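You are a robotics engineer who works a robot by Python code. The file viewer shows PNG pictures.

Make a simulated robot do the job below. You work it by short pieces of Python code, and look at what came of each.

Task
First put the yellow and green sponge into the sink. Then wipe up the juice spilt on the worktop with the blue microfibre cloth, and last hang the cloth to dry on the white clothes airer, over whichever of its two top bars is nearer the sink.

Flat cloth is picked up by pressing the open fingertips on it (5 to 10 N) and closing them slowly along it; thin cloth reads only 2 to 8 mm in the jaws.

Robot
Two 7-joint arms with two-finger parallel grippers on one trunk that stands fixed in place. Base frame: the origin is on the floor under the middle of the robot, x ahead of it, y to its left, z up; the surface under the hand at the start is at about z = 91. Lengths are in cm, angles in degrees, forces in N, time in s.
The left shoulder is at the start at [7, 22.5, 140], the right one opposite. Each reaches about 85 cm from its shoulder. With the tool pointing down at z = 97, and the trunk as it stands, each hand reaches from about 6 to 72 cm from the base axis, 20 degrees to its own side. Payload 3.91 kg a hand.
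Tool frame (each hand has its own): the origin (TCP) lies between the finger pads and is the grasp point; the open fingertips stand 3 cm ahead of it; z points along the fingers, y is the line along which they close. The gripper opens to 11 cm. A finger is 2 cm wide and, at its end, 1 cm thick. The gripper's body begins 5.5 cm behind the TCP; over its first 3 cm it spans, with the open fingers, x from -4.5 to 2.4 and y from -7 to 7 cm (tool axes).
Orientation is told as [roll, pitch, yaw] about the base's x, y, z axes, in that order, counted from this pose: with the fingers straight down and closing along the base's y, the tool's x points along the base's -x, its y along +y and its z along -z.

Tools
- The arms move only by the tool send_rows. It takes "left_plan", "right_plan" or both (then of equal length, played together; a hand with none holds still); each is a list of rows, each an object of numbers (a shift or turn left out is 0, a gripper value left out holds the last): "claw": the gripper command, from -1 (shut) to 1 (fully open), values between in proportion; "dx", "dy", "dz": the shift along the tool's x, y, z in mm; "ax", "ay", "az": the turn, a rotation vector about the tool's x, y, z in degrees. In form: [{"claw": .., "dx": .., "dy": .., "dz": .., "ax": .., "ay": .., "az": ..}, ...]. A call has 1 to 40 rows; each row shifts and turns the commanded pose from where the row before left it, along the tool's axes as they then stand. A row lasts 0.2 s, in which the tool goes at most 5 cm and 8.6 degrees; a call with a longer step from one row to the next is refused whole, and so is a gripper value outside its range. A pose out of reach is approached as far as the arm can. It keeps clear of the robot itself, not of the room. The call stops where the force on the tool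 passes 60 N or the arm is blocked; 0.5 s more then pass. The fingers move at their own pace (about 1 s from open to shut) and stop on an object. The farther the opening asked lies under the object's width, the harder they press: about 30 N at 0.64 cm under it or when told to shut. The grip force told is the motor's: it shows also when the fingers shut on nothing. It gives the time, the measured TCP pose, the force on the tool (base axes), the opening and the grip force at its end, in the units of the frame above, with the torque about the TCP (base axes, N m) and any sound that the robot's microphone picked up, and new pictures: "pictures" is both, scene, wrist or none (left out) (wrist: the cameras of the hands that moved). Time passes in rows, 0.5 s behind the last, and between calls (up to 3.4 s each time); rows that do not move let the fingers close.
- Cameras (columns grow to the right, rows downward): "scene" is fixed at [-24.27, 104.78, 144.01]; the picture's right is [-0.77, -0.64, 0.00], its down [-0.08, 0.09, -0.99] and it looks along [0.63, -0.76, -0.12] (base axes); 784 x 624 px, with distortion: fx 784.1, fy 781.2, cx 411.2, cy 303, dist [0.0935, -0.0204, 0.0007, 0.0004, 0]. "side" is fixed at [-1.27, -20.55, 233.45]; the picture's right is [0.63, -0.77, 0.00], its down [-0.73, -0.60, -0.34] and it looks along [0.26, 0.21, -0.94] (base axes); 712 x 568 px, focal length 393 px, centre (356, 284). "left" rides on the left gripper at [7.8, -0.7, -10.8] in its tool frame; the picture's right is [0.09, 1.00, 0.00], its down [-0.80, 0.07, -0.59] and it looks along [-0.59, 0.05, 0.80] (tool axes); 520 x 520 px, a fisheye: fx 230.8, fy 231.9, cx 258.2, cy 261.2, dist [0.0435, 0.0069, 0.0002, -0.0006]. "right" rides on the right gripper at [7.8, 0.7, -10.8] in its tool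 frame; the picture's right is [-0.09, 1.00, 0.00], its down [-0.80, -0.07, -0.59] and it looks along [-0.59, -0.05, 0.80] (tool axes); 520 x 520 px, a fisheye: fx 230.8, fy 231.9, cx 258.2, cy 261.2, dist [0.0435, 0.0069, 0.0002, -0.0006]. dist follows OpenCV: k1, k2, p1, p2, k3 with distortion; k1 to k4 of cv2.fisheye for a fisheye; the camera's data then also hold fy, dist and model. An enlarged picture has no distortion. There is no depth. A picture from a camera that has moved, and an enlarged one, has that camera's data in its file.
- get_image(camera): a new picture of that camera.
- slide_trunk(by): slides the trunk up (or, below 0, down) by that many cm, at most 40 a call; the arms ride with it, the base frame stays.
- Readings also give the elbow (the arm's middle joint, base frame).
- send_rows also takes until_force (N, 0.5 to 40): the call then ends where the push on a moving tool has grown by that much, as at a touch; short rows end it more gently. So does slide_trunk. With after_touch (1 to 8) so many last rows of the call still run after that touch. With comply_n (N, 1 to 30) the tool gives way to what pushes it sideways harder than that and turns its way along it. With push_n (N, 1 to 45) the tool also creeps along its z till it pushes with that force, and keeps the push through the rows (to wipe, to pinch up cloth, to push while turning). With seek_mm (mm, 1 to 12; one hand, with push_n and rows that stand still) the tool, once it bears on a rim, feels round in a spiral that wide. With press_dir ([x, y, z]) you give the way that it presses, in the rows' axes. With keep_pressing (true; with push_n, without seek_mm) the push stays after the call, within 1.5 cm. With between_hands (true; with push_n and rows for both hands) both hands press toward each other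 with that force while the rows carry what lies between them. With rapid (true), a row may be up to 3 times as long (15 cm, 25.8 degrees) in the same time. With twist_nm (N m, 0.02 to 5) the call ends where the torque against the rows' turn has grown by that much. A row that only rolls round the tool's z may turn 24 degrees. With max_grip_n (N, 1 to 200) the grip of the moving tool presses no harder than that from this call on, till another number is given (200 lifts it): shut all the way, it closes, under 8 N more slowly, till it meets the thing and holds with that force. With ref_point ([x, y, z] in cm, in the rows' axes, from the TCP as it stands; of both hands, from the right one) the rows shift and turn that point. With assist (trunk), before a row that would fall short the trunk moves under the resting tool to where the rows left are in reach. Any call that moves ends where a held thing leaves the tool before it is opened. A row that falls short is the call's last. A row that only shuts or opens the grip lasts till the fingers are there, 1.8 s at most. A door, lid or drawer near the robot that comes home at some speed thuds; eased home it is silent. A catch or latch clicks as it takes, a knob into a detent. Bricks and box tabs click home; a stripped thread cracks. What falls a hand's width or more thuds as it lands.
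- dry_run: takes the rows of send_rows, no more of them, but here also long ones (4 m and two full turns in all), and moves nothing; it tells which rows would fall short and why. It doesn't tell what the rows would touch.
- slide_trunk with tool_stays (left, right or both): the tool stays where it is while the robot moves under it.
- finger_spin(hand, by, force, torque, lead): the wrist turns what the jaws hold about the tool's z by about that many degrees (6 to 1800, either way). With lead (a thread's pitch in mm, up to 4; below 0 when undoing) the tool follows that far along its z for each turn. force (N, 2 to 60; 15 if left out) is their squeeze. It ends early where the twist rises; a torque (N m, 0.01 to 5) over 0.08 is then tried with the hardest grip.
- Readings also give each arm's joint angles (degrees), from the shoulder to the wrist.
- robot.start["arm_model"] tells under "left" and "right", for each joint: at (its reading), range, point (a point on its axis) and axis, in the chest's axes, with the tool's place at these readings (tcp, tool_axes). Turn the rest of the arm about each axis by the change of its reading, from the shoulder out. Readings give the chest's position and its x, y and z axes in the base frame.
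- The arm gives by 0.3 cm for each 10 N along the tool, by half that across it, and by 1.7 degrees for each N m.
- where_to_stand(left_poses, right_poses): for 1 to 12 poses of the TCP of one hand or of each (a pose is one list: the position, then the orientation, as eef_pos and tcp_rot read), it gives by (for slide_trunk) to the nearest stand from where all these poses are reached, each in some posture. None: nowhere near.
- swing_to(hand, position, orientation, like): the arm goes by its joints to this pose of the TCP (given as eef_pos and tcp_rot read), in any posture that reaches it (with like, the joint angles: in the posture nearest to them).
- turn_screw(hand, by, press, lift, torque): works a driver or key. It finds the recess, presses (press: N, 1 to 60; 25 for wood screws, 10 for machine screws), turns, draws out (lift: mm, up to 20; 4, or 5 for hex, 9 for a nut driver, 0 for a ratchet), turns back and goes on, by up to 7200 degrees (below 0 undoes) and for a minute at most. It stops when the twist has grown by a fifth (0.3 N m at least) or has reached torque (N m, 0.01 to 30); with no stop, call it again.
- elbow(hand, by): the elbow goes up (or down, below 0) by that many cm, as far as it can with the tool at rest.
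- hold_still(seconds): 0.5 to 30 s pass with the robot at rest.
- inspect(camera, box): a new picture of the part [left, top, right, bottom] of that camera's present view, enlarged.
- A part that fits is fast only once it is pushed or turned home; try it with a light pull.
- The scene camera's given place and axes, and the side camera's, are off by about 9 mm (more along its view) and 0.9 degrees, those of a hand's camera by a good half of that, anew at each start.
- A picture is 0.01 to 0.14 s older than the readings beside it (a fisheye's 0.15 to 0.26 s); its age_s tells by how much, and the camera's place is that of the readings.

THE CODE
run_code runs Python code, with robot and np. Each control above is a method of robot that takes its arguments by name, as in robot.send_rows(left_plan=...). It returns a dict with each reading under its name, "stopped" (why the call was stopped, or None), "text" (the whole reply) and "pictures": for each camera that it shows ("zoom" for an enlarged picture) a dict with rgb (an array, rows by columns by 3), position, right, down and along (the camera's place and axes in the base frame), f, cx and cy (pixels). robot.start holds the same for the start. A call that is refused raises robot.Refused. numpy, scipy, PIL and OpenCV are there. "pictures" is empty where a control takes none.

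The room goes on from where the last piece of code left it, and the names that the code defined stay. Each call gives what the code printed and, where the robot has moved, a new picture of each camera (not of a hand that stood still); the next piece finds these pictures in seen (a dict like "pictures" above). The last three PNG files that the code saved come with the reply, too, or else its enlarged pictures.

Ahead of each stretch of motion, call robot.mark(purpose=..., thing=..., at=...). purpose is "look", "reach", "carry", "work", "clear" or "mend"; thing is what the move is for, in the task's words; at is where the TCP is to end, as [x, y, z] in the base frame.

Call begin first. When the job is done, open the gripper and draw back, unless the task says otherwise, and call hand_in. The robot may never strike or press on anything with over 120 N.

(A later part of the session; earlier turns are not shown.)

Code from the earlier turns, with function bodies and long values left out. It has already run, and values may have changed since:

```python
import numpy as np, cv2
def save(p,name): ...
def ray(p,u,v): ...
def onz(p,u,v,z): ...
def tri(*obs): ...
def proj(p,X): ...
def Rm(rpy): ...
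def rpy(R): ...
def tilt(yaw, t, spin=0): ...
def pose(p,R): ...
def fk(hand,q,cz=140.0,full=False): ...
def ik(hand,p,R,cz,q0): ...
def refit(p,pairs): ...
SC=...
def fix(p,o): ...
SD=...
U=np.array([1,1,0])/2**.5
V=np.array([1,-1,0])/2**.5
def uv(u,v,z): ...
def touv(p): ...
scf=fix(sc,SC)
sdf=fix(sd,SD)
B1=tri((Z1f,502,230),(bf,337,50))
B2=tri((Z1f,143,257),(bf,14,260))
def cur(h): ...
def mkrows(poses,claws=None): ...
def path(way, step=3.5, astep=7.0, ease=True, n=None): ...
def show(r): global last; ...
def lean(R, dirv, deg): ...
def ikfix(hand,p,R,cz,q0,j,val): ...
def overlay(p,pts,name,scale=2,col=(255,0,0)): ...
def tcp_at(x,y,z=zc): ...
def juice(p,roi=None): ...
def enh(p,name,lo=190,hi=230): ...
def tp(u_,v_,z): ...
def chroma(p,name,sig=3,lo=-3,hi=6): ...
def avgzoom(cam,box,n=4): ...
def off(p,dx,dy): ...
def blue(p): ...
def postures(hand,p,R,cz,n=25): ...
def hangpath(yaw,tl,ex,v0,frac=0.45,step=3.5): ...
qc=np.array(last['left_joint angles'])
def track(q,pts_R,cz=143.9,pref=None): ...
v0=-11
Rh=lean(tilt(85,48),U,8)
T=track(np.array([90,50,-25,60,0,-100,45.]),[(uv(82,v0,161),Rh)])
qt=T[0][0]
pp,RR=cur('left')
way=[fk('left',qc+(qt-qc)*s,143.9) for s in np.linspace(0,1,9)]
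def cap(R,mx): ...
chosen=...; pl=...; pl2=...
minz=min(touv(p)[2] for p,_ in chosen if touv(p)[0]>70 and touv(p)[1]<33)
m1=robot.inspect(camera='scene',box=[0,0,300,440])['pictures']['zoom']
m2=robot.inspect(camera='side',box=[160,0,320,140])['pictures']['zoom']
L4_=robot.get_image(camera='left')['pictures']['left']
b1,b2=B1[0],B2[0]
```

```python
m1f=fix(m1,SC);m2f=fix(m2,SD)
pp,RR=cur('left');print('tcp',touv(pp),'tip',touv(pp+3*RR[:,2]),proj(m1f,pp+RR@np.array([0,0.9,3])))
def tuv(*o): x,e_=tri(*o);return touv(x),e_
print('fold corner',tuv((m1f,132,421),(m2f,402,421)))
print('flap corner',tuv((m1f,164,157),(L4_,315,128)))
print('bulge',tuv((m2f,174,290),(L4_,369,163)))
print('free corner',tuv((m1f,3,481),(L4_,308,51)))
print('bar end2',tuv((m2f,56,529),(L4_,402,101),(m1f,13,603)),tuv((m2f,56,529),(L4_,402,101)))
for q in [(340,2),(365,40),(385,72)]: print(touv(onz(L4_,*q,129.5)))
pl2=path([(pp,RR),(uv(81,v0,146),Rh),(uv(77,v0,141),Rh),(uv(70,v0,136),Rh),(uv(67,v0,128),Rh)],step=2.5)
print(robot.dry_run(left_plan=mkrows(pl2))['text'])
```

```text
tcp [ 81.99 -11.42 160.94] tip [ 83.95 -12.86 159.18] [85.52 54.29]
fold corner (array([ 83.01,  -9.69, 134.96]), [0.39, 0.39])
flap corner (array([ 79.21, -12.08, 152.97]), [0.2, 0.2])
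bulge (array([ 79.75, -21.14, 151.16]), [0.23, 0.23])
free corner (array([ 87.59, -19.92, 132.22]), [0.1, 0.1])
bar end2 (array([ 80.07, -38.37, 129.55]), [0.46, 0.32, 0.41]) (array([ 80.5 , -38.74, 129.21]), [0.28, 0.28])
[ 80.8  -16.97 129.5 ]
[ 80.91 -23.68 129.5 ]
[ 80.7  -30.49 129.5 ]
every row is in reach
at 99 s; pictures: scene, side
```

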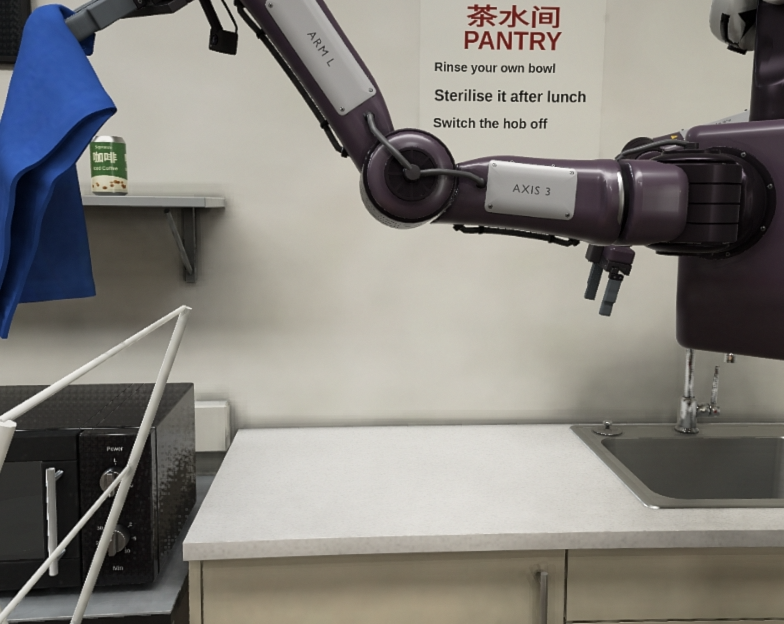

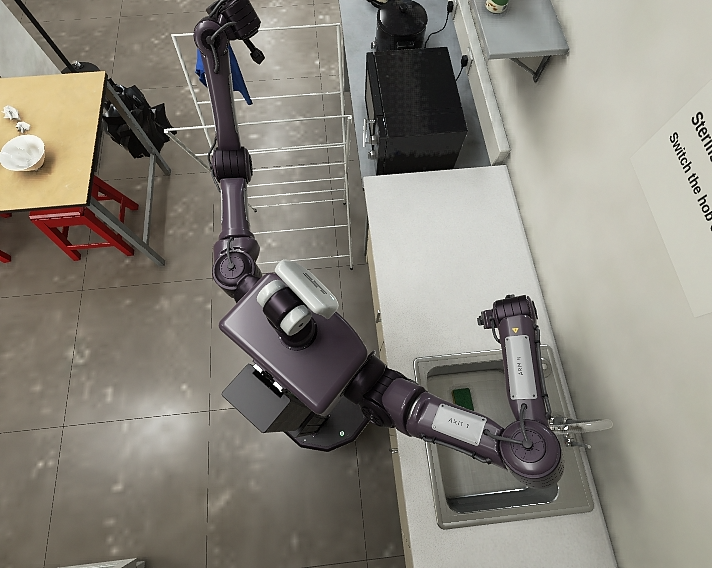

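```python
def arc(phi,rad): return uv(80.5-rad*np.sin(np.radians(phi))-1.3,-11.2,130+rad*np.cos(np.radians(phi))+1.2)
pp,RR=cur('left')
pl2=path([(pp,RR),(uv(82,-11.3,152),Rh),(arc(-8,13),Rh),(arc(30,12.5),Rh),(arc(60,12.5),Rh),(arc(92,12.5),Rh)],step=1.7)
tx=robot.dry_run(left_plan=mkrows(pl2))['text'];print(len(pl2),tx);assert 'every' in tx
robot.mark(purpose='carry',thing='blue microfibre cloth',at=list(map(float,arc(105,13))))
r=show(robot.send_rows(left_plan=mkrows(pl2)))
m1=robot.inspect(camera='scene',box=[0,270,340,600])['pictures']['zoom']
m2=robot.inspect(camera='side',box=[160,70,320,210])['pictures']['zoom']
```

```text
26 left hand would fall short: row 18 (row 18: joint 6 at its end (1 is at the shoulder); short by 0.8 cm and 1.0 degrees; another posture of the arm reaches the last pose; with assist the robot looks for a place from which the rows are in reach)
Traceback (most recent call last):
  File "code45", line 5, in <module>
    tx=robot.dry_run(left_plan=mkrows(pl2))['text'];print(len(pl2),tx);assert 'every' in tx
                                                                              ^^^^^^^^^^^^^
AssertionError
at 99 s; pictures: scene, side
```

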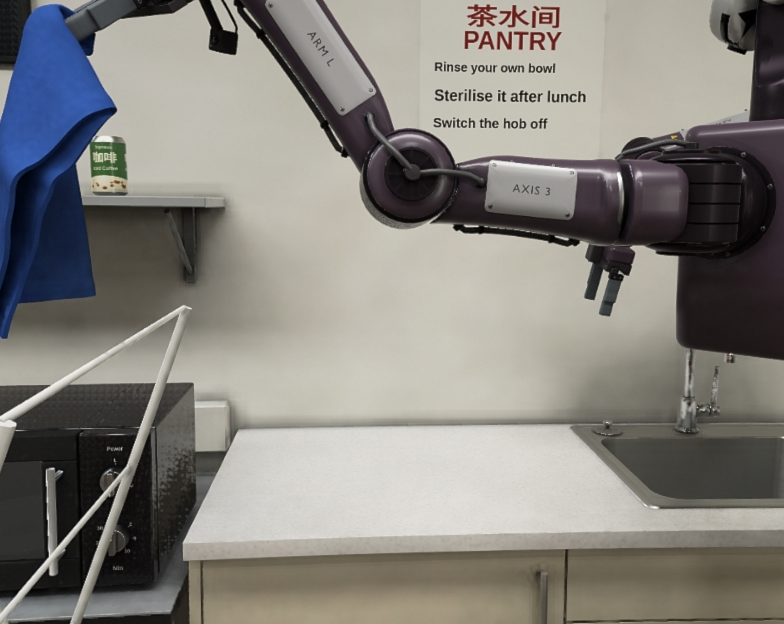

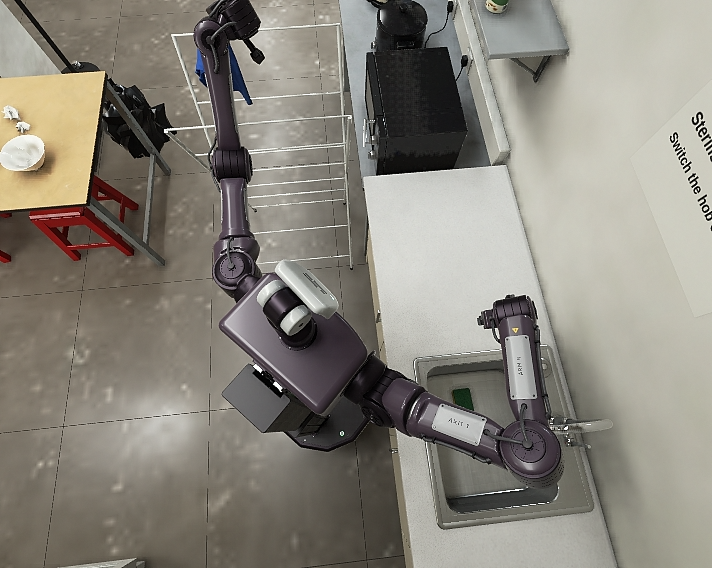

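```python
good=False
for ex in (8,12,16):
    Rh2=lean(Rh,U,ex)
    pl2=path([(pp,RR),(uv(82,-11.3,152),lean(Rh,U,ex*.3)),(arc(-8,13),lean(Rh,U,ex*.6)),(arc(30,12.5),Rh2),(arc(60,12.5),Rh2),(arc(92,12.5),Rh2)],step=1.7)
    tx=robot.dry_run(left_plan=mkrows(pl2))['text'];print(ex,len(pl2),tx)
    if 'every' in tx: good=True;break
assert good
robot.mark(purpose='carry',thing='blue microfibre cloth',at=list(map(float,arc(105,13))))
r=show(robot.send_rows(left_plan=mkrows(pl2)))
m1=robot.inspect(camera='scene',box=[0,270,340,600])['pictures']['zoom']
m2=robot.inspect(camera='side',box=[160,70,320,210])['pictures']['zoom']
```

```text
8 26 every row is in reach
time: 104.8
left_eef_pos: [39.07, 54.93, 130.77]
left_tcp_rot: [-19.6, -58.8, 100.6]
left_ft_force: [0.5, -1.2, -0.1]
left_moment: [0.02, 0.06, -0.06]
left_grip_width: 0.79
left_gripper_force: 10.7
left_joint angles: [-1.0, 34.6, 33.1, 126.3, -50.8, -109.1, 107.0]
left_elbow: [8.28, 40.38, 119.8]
right_eef_pos: [45.88, -34.56, 127.01]
right_tcp_rot: [-11.2, -10.1, 46.5]
right_ft_force: [-0.5, -0.3, -0.7]
right_moment: [0.01, -0.01, 0.0]
right_grip_width: 9.04
right_gripper_force: 0.1
right_joint angles: [-15.4, 125.1, 14.5, 119.7, -57.5, 15.5, 92.8]
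right_elbow: [13.34, -46.82, 160.5]
left joints allow a turn about the tool's z of: [50.0, -100.0]
trunk travel left (down, up): [-93.4, 0.6]
chest position: [0.36, -0.02, 143.91]
chest axes: [[1.0, 0.0, -0.0028], [0.0, 1.0, -0.0001], [0.0028, 0.0001, 1.0]]
at 105 s; pictures: scene, left, side, 242_zoom.png, 243_zoom.png
```

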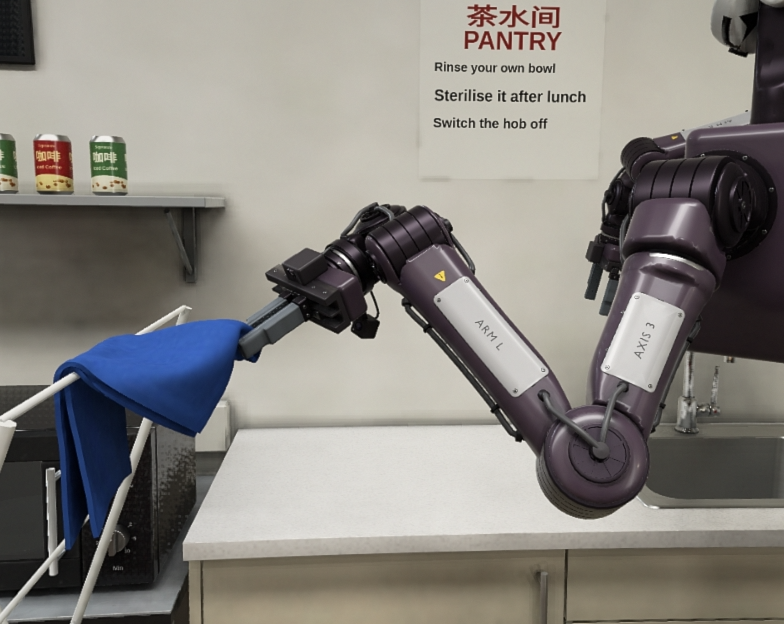

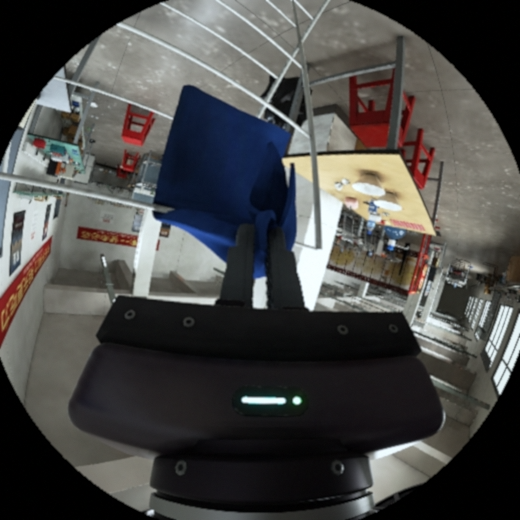

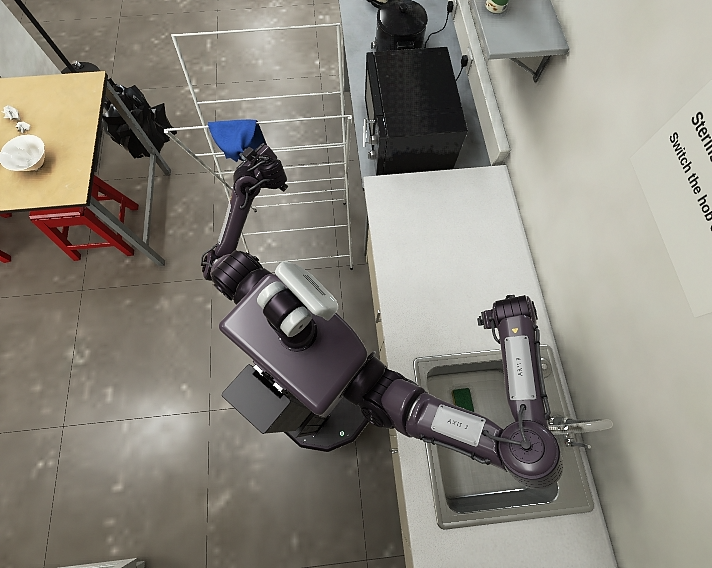

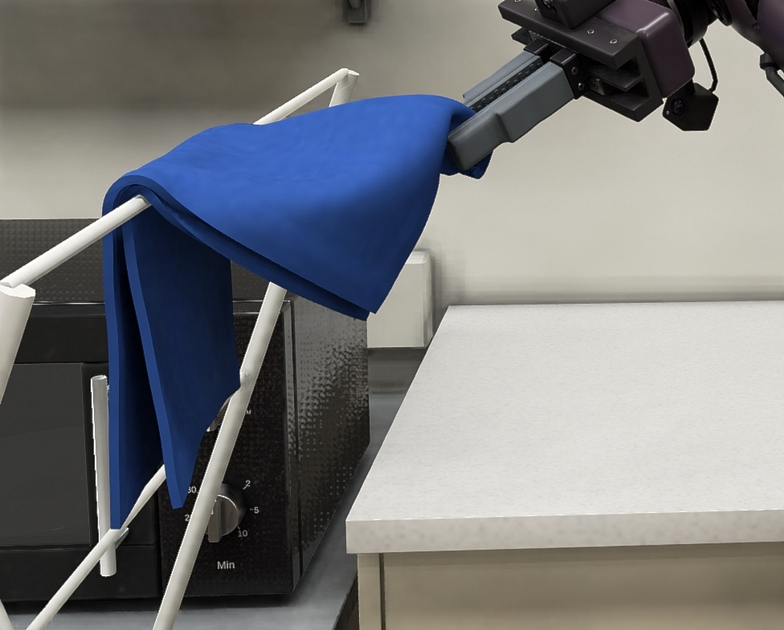

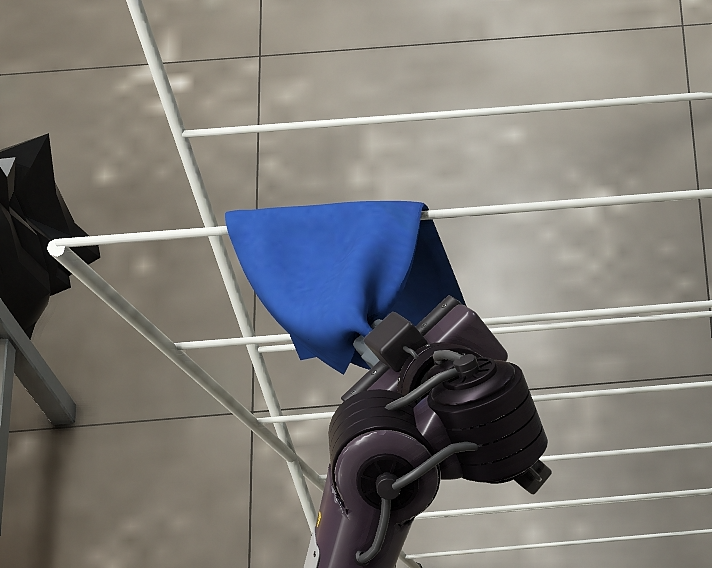

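```python
L5_=robot.get_image(camera='left')['pictures']['left'];m1f=fix(m1,SC);m2f=fix(m2,SD)
print('fold corner',tuv((m1f,240,388),(L5_,185,86)))
print('free corner inner',tuv((m1f,178,506),(L5_,293,132)))
print('bar at free edge',tuv((m1f,146,200),(m2f,228,231)))
print('bar at fold edge',tuv((m1f,255,125),(m2f,425,214),(L5_,160,208)))
print('flap corner',tuv((m1f,376,313),(m2f,298,358)),tuv((m1f,366,319),(m2f,346,374)),tuv((m1f,376,313),(L5_,292,163)))
def onv(p,u_,v_,vv):
    o,d_=ray(p,u_,v_);return touv(o+d_*(vv-o@V)/(d_@V))
print(onv(m1f,178,506,-23),onv(m1f,117,528,-23),onv(m1f,146,200,-23.5))
```

```text
fold corner (array([ 80.76,  -7.97, 115.5 ]), [0.19, 0.19])
free corner inner (array([ 79.23, -23.17, 114.66]), [0.38, 0.38])
bar at free edge (array([ 79.85, -24.88, 129.95]), [0.3, 0.3])
bar at fold edge (array([ 79.5 ,  -8.97, 130.03]), [0.6, 0.68, 0.81])
flap corner (array([ 71.26, -21.02, 123.83]), [0.82, 0.82]) (array([ 71.74, -17.73, 122.06]), [0.0, 0.0]) (array([ 71.4 , -17.03, 122.21]), [0.07, 0.07])
[ 79.51 -23.   114.9 ] [ 82.29 -23.   113.92] [ 80.09 -23.5  129.45]
at 105 s; pictures: none, as the robot has not moved
```

```python
pp,RR=cur('left')
pl3=path([(pp,RR),(arc(110,13.0),Rh2),(arc(128,13.4),Rh2)],step=1.5)
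pe=pl3[-1][0]
back=path([(pe,Rh2),(pe-5*U+[0,0,1.0]+V*1.5,Rh2),(pe-11*U+[0,0,1]+V*9,lean(tilt(65,55),U,5))],step=2.5)
print(robot.dry_run(left_plan=mkrows(pl3+back[1:]))['text'])
tx=robot.dry_run(left_plan=mkrows(pl3))['text'];assert 'every' in tx
robot.mark(purpose='carry',thing='blue microfibre cloth',at=list(map(float,pe)))
r=show(robot.send_rows(left_plan=mkrows(pl3)))
assert r['stopped'] is None
robot.mark(purpose='clear',thing='blue microfibre cloth',at=list(map(float,back[-1][0])))
r=show(robot.send_rows(left_plan=[{'claw':-0.1}]))
m1=robot.inspect(camera='scene',box=[0,290,340,620])['pictures']['zoom']
```

```text
every row is in reach
time: 107.9
left_eef_pos: [40.57, 56.42, 123.0]
left_tcp_rot: [-20.2, -59.1, 101.1]
left_ft_force: [0.2, 0.4, 0.5]
left_moment: [0.04, 0.03, -0.07]
left_grip_width: 0.79
left_gripper_force: 11.1
left_joint angles: [-12.8, 46.5, 25.7, 118.2, -51.4, -99.3, 128.9]
left_elbow: [4.25, 45.01, 123.88]
right_eef_pos: [45.88, -34.55, 127.02]
right_tcp_rot: [-11.2, -10.1, 46.5]
right_ft_force: [0.7, -0.3, -0.1]
right_moment: [0.02, -0.01, 0.03]
right_grip_width: 9.04
right_gripper_force: 0.0
right_joint angles: [-15.4, 125.1, 14.5, 119.6, -57.6, 15.5, 92.8]
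right_elbow: [13.34, -46.82, 160.5]
left joints allow a turn about the tool's z of: [80.0, -110.0]
trunk travel left (down, up): [-93.4, 0.6]
chest position: [0.36, 0.0, 143.89]
chest axes: [[1.0, 0.0, -0.0028], [0.0, 1.0, -0.0003], [0.0028, 0.0003, 1.0]]
time: 109.1
left_eef_pos: [40.63, 56.49, 122.94]
left_tcp_rot: [-20.3, -59.1, 101.6]
left_ft_force: [-0.3, -1.5, -0.3]
left_mean force: [0.15, 0.16, 0.0]
left_moment: [0.01, 0.0, -0.01]
left_grip_width: 4.95
left_gripper_force: 0.1
left_joint angles: [-12.4, 46.6, 25.2, 118.1, -51.0, -99.7, 129.0]
left_elbow: [4.51, 45.23, 124.31]
right_eef_pos: [45.91, -34.54, 127.01]
right_tcp_rot: [-11.2, -10.1, 46.5]
right_ft_force: [-0.4, 0.5, 0.0]
right_mean force: [-0.16, -0.19, -0.04]
right_moment: [-0.04, 0.01, 0.01]
right_grip_width: 9.04
right_gripper_force: 0.0
right_joint angles: [-15.4, 125.1, 14.5, 119.6, -57.5, 15.5, 92.8]
right_elbow: [13.34, -46.82, 160.5]
left joints allow a turn about the tool's z of: [80.0, -110.0]
trunk travel left (down, up): [-93.4, 0.6]
chest position: [0.37, 0.0, 143.89]
chest axes: [[1.0, 0.0, -0.0029], [0.0, 1.0, -0.0003], [0.0029, 0.0003, 1.0]]
at 109 s; pictures: scene, left, side, 250_zoom.png
```

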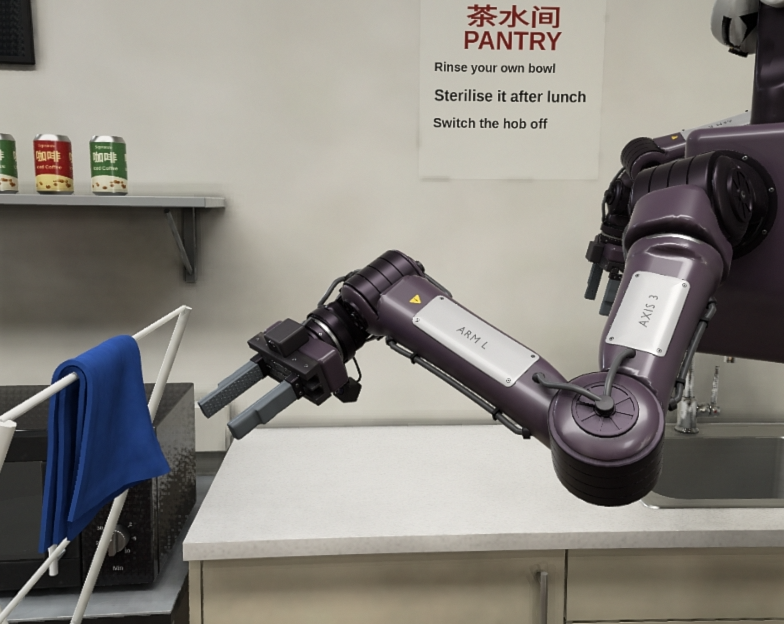

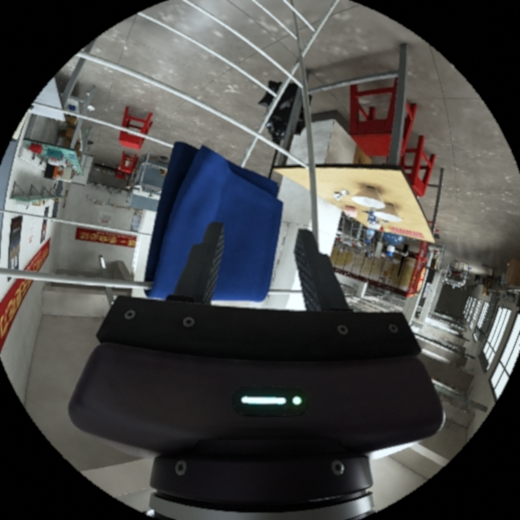

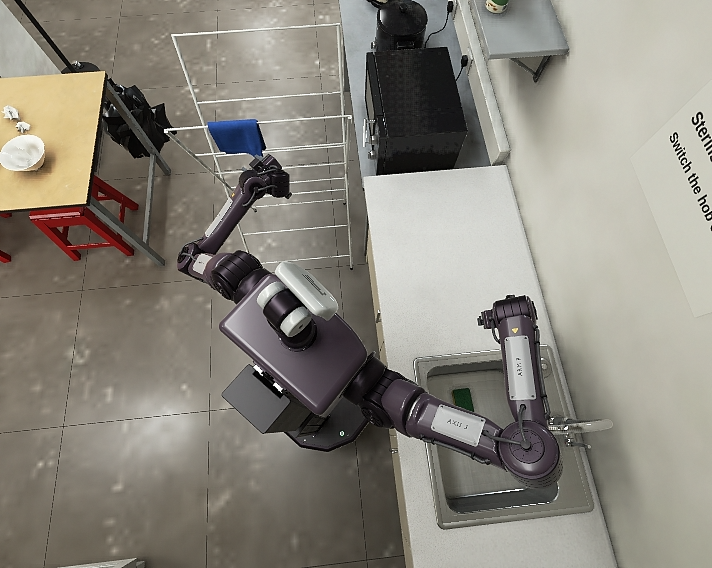

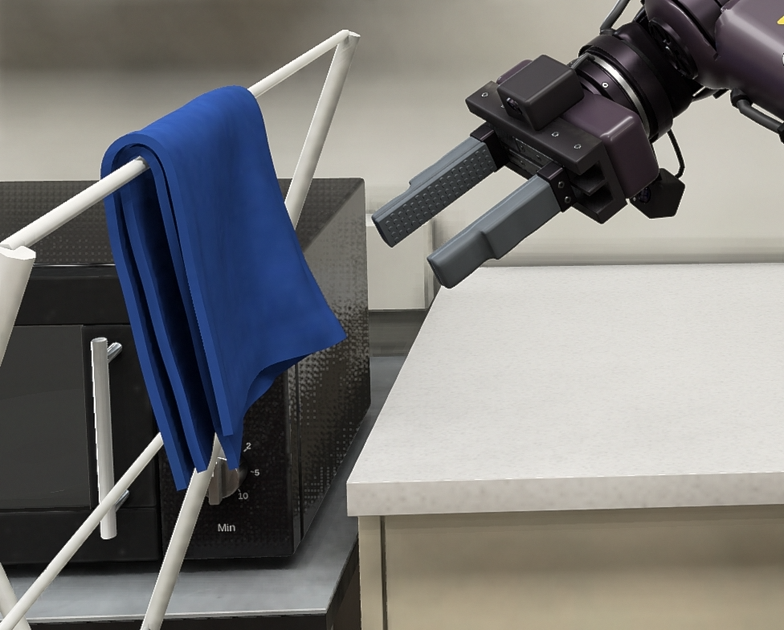

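```python
pp,RR=cur('left')
back=path([(pp,RR),(pp-5*U+[0,0,1.0]+V*1.5,Rh2),(pp-11*U+[0,0,1]+V*9,lean(tilt(65,55),U,5))],step=2.5)
rows=mkrows(back,[None]+list(np.linspace(0,1,len(back)-1)))
tx=robot.dry_run(left_plan=rows)['text'];print(tx);assert 'every' in tx
r=show(robot.send_rows(left_plan=rows))
m1=robot.inspect(camera='scene',box=[0,290,340,620])['pictures']['zoom']
m2=robot.inspect(camera='side',box=[150,0,400,290])['pictures']['zoom']
m3=robot.inspect(camera='side',box=[350,160,620,450])['pictures']['zoom']
```

```text
every row is in reach
time: 114.9
left_eef_pos: [39.26, 42.23, 124.21]
left_tcp_rot: [-3.6, -59.8, 68.2]
left_ft_force: [0.7, -0.1, -1.2]
left_moment: [0.0, 0.02, -0.01]
left_grip_width: 10.98
left_gripper_force: 0.0
left_joint angles: [-11.4, 33.7, 16.3, 137.9, -53.9, -109.3, 113.1]
left_elbow: [3.8, 39.58, 119.56]
right_eef_pos: [45.85, -34.65, 127.0]
right_tcp_rot: [-11.2, -10.3, 46.5]
right_ft_force: [0.6, -0.1, 0.2]
right_moment: [-0.01, -0.03, -0.02]
right_grip_width: 9.04
right_gripper_force: 0.1
right_joint angles: [-15.4, 125.2, 14.5, 119.6, -57.5, 15.5, 92.8]
right_elbow: [13.34, -46.82, 160.5]
left joints allow a turn about the tool's z of: [60.0, -70.0]
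trunk travel left (down, up): [-93.4, 0.6]
chest position: [0.35, 0.08, 143.9]
chest axes: [[1.0, 0.0, -0.0026], [0.0, 1.0, 0.0003], [0.0026, -0.0003, 1.0]]
at 115 s; pictures: scene, left, side, 254_zoom.png, 255_zoom.png, 256_zoom.png
```

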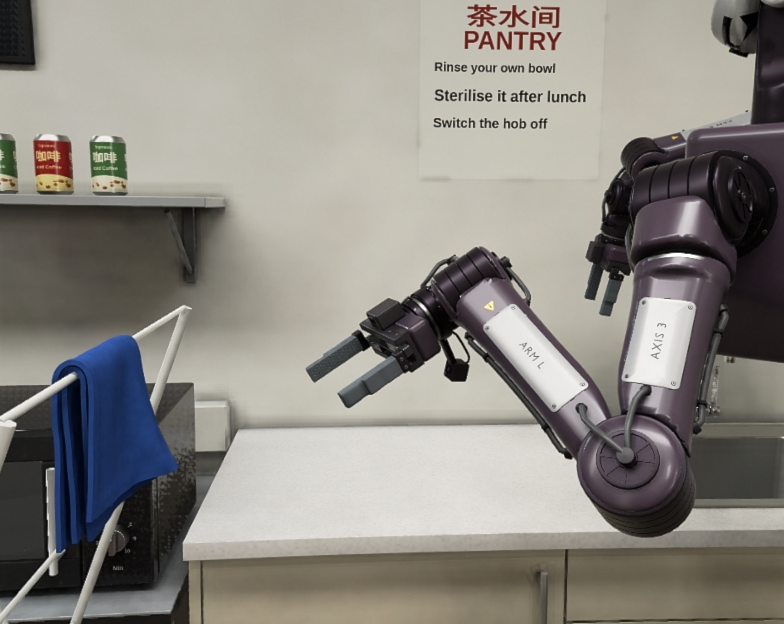

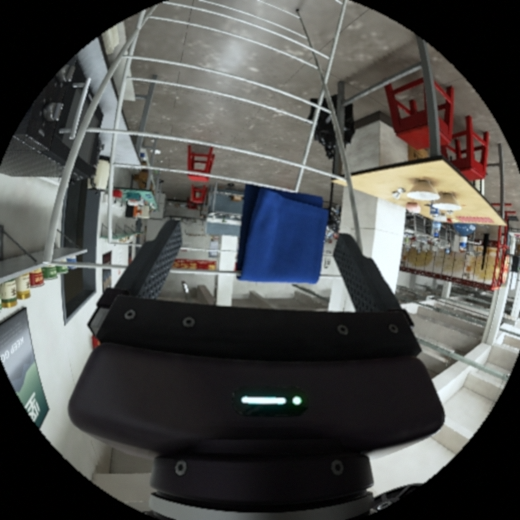

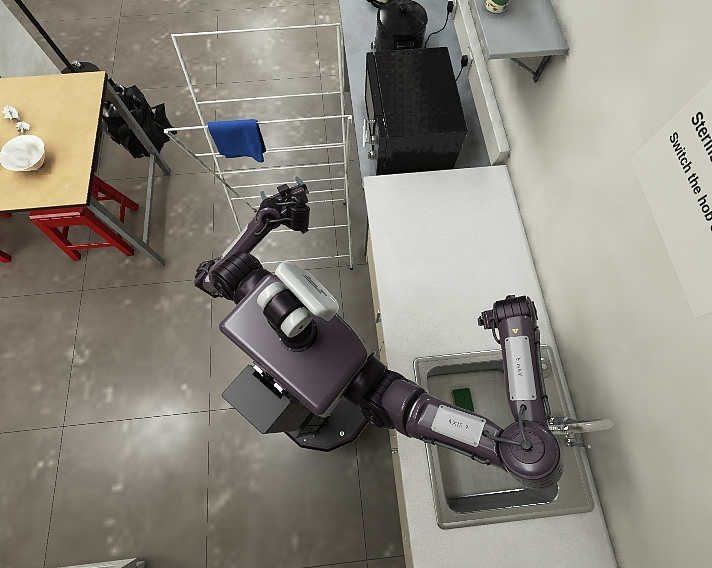

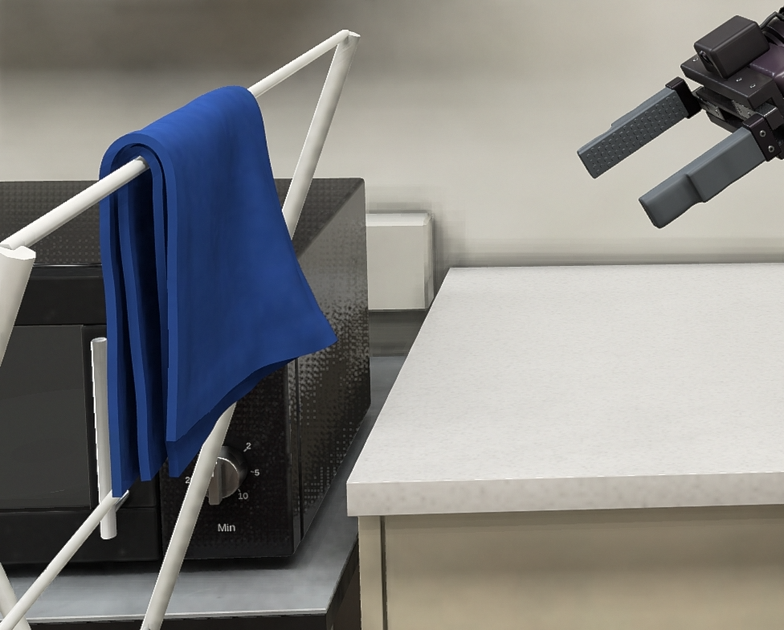

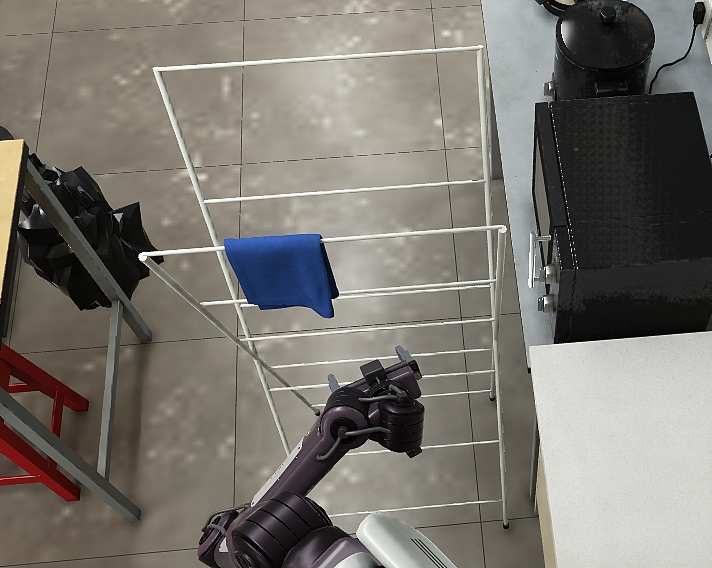

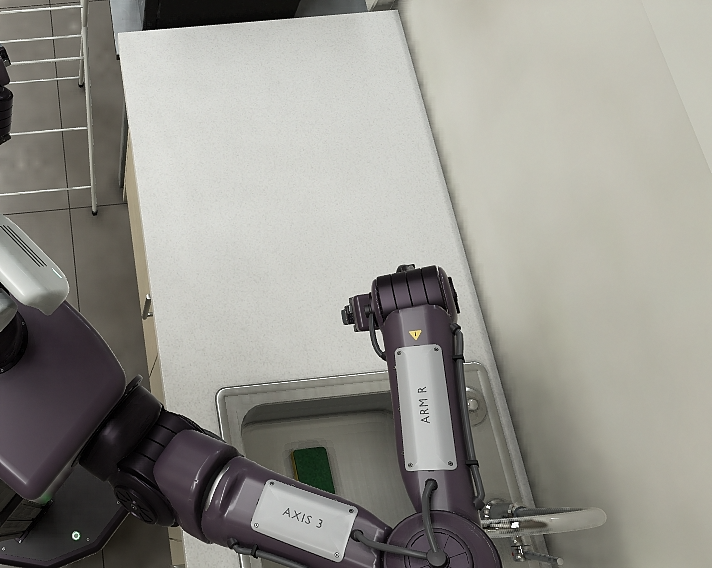

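```python
def ext(p):
    m=blue(p);m[:, 400:]=False;m=cv2.morphologyEx(m.astype(np.uint8),cv2.MORPH_OPEN,np.ones((5,5)));ys,xs=np.nonzero(m);return xs.min(),xs.max(),ys.min(),ys.max(),len(xs)
print(ext(m1))
A4=avgzoom('side',[365,175,485,345],2);chroma(A4,'e1.png')
m4=robot.inspect(camera='scene',box=[0,290,340,620]);print(m4['text']);m4=m4['pictures']['zoom'];print(ext(m4));save(m4,'e2.png')
```

```text
(np.int64(99), np.int64(336), np.int64(87), np.int64(496), 60114)
1.93 times; it has an f, cx and cy of its own
(np.int64(99), np.int64(336), np.int64(87), np.int64(496), 60119)
at 115 s; pictures: e1.png, e2.png
```

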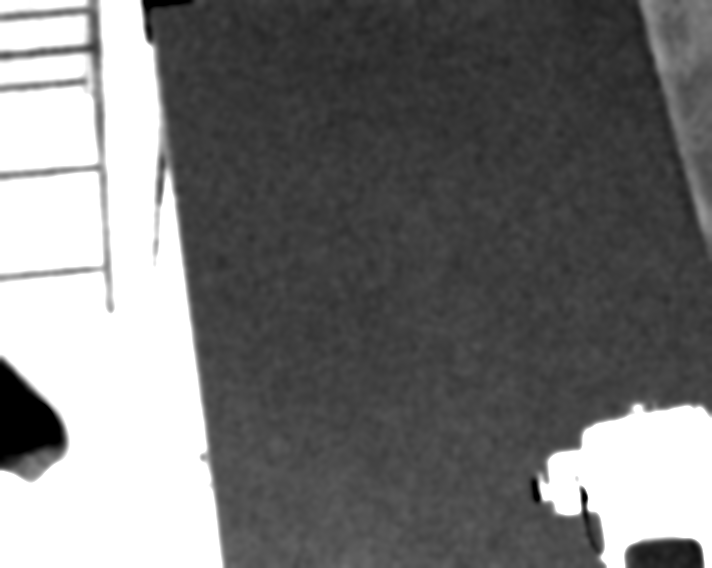

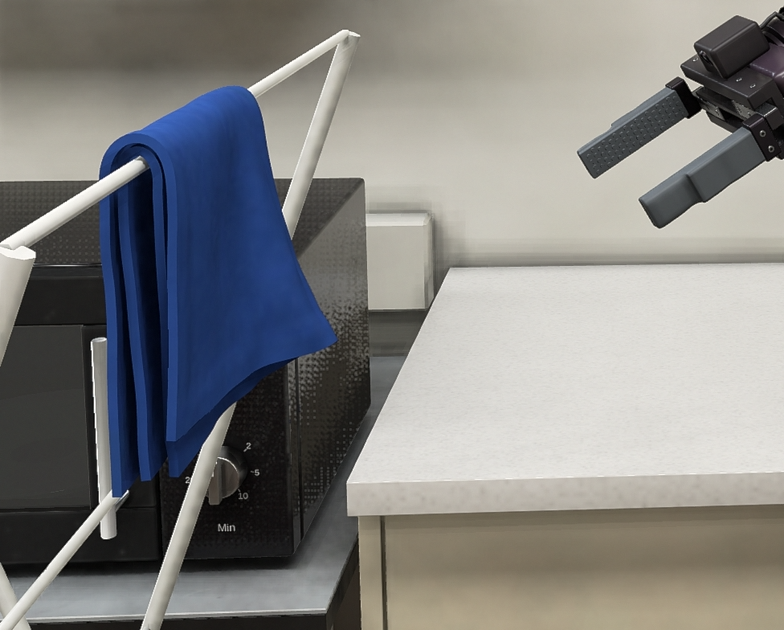

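Request:
hand_in()

```text
Handed in.
```

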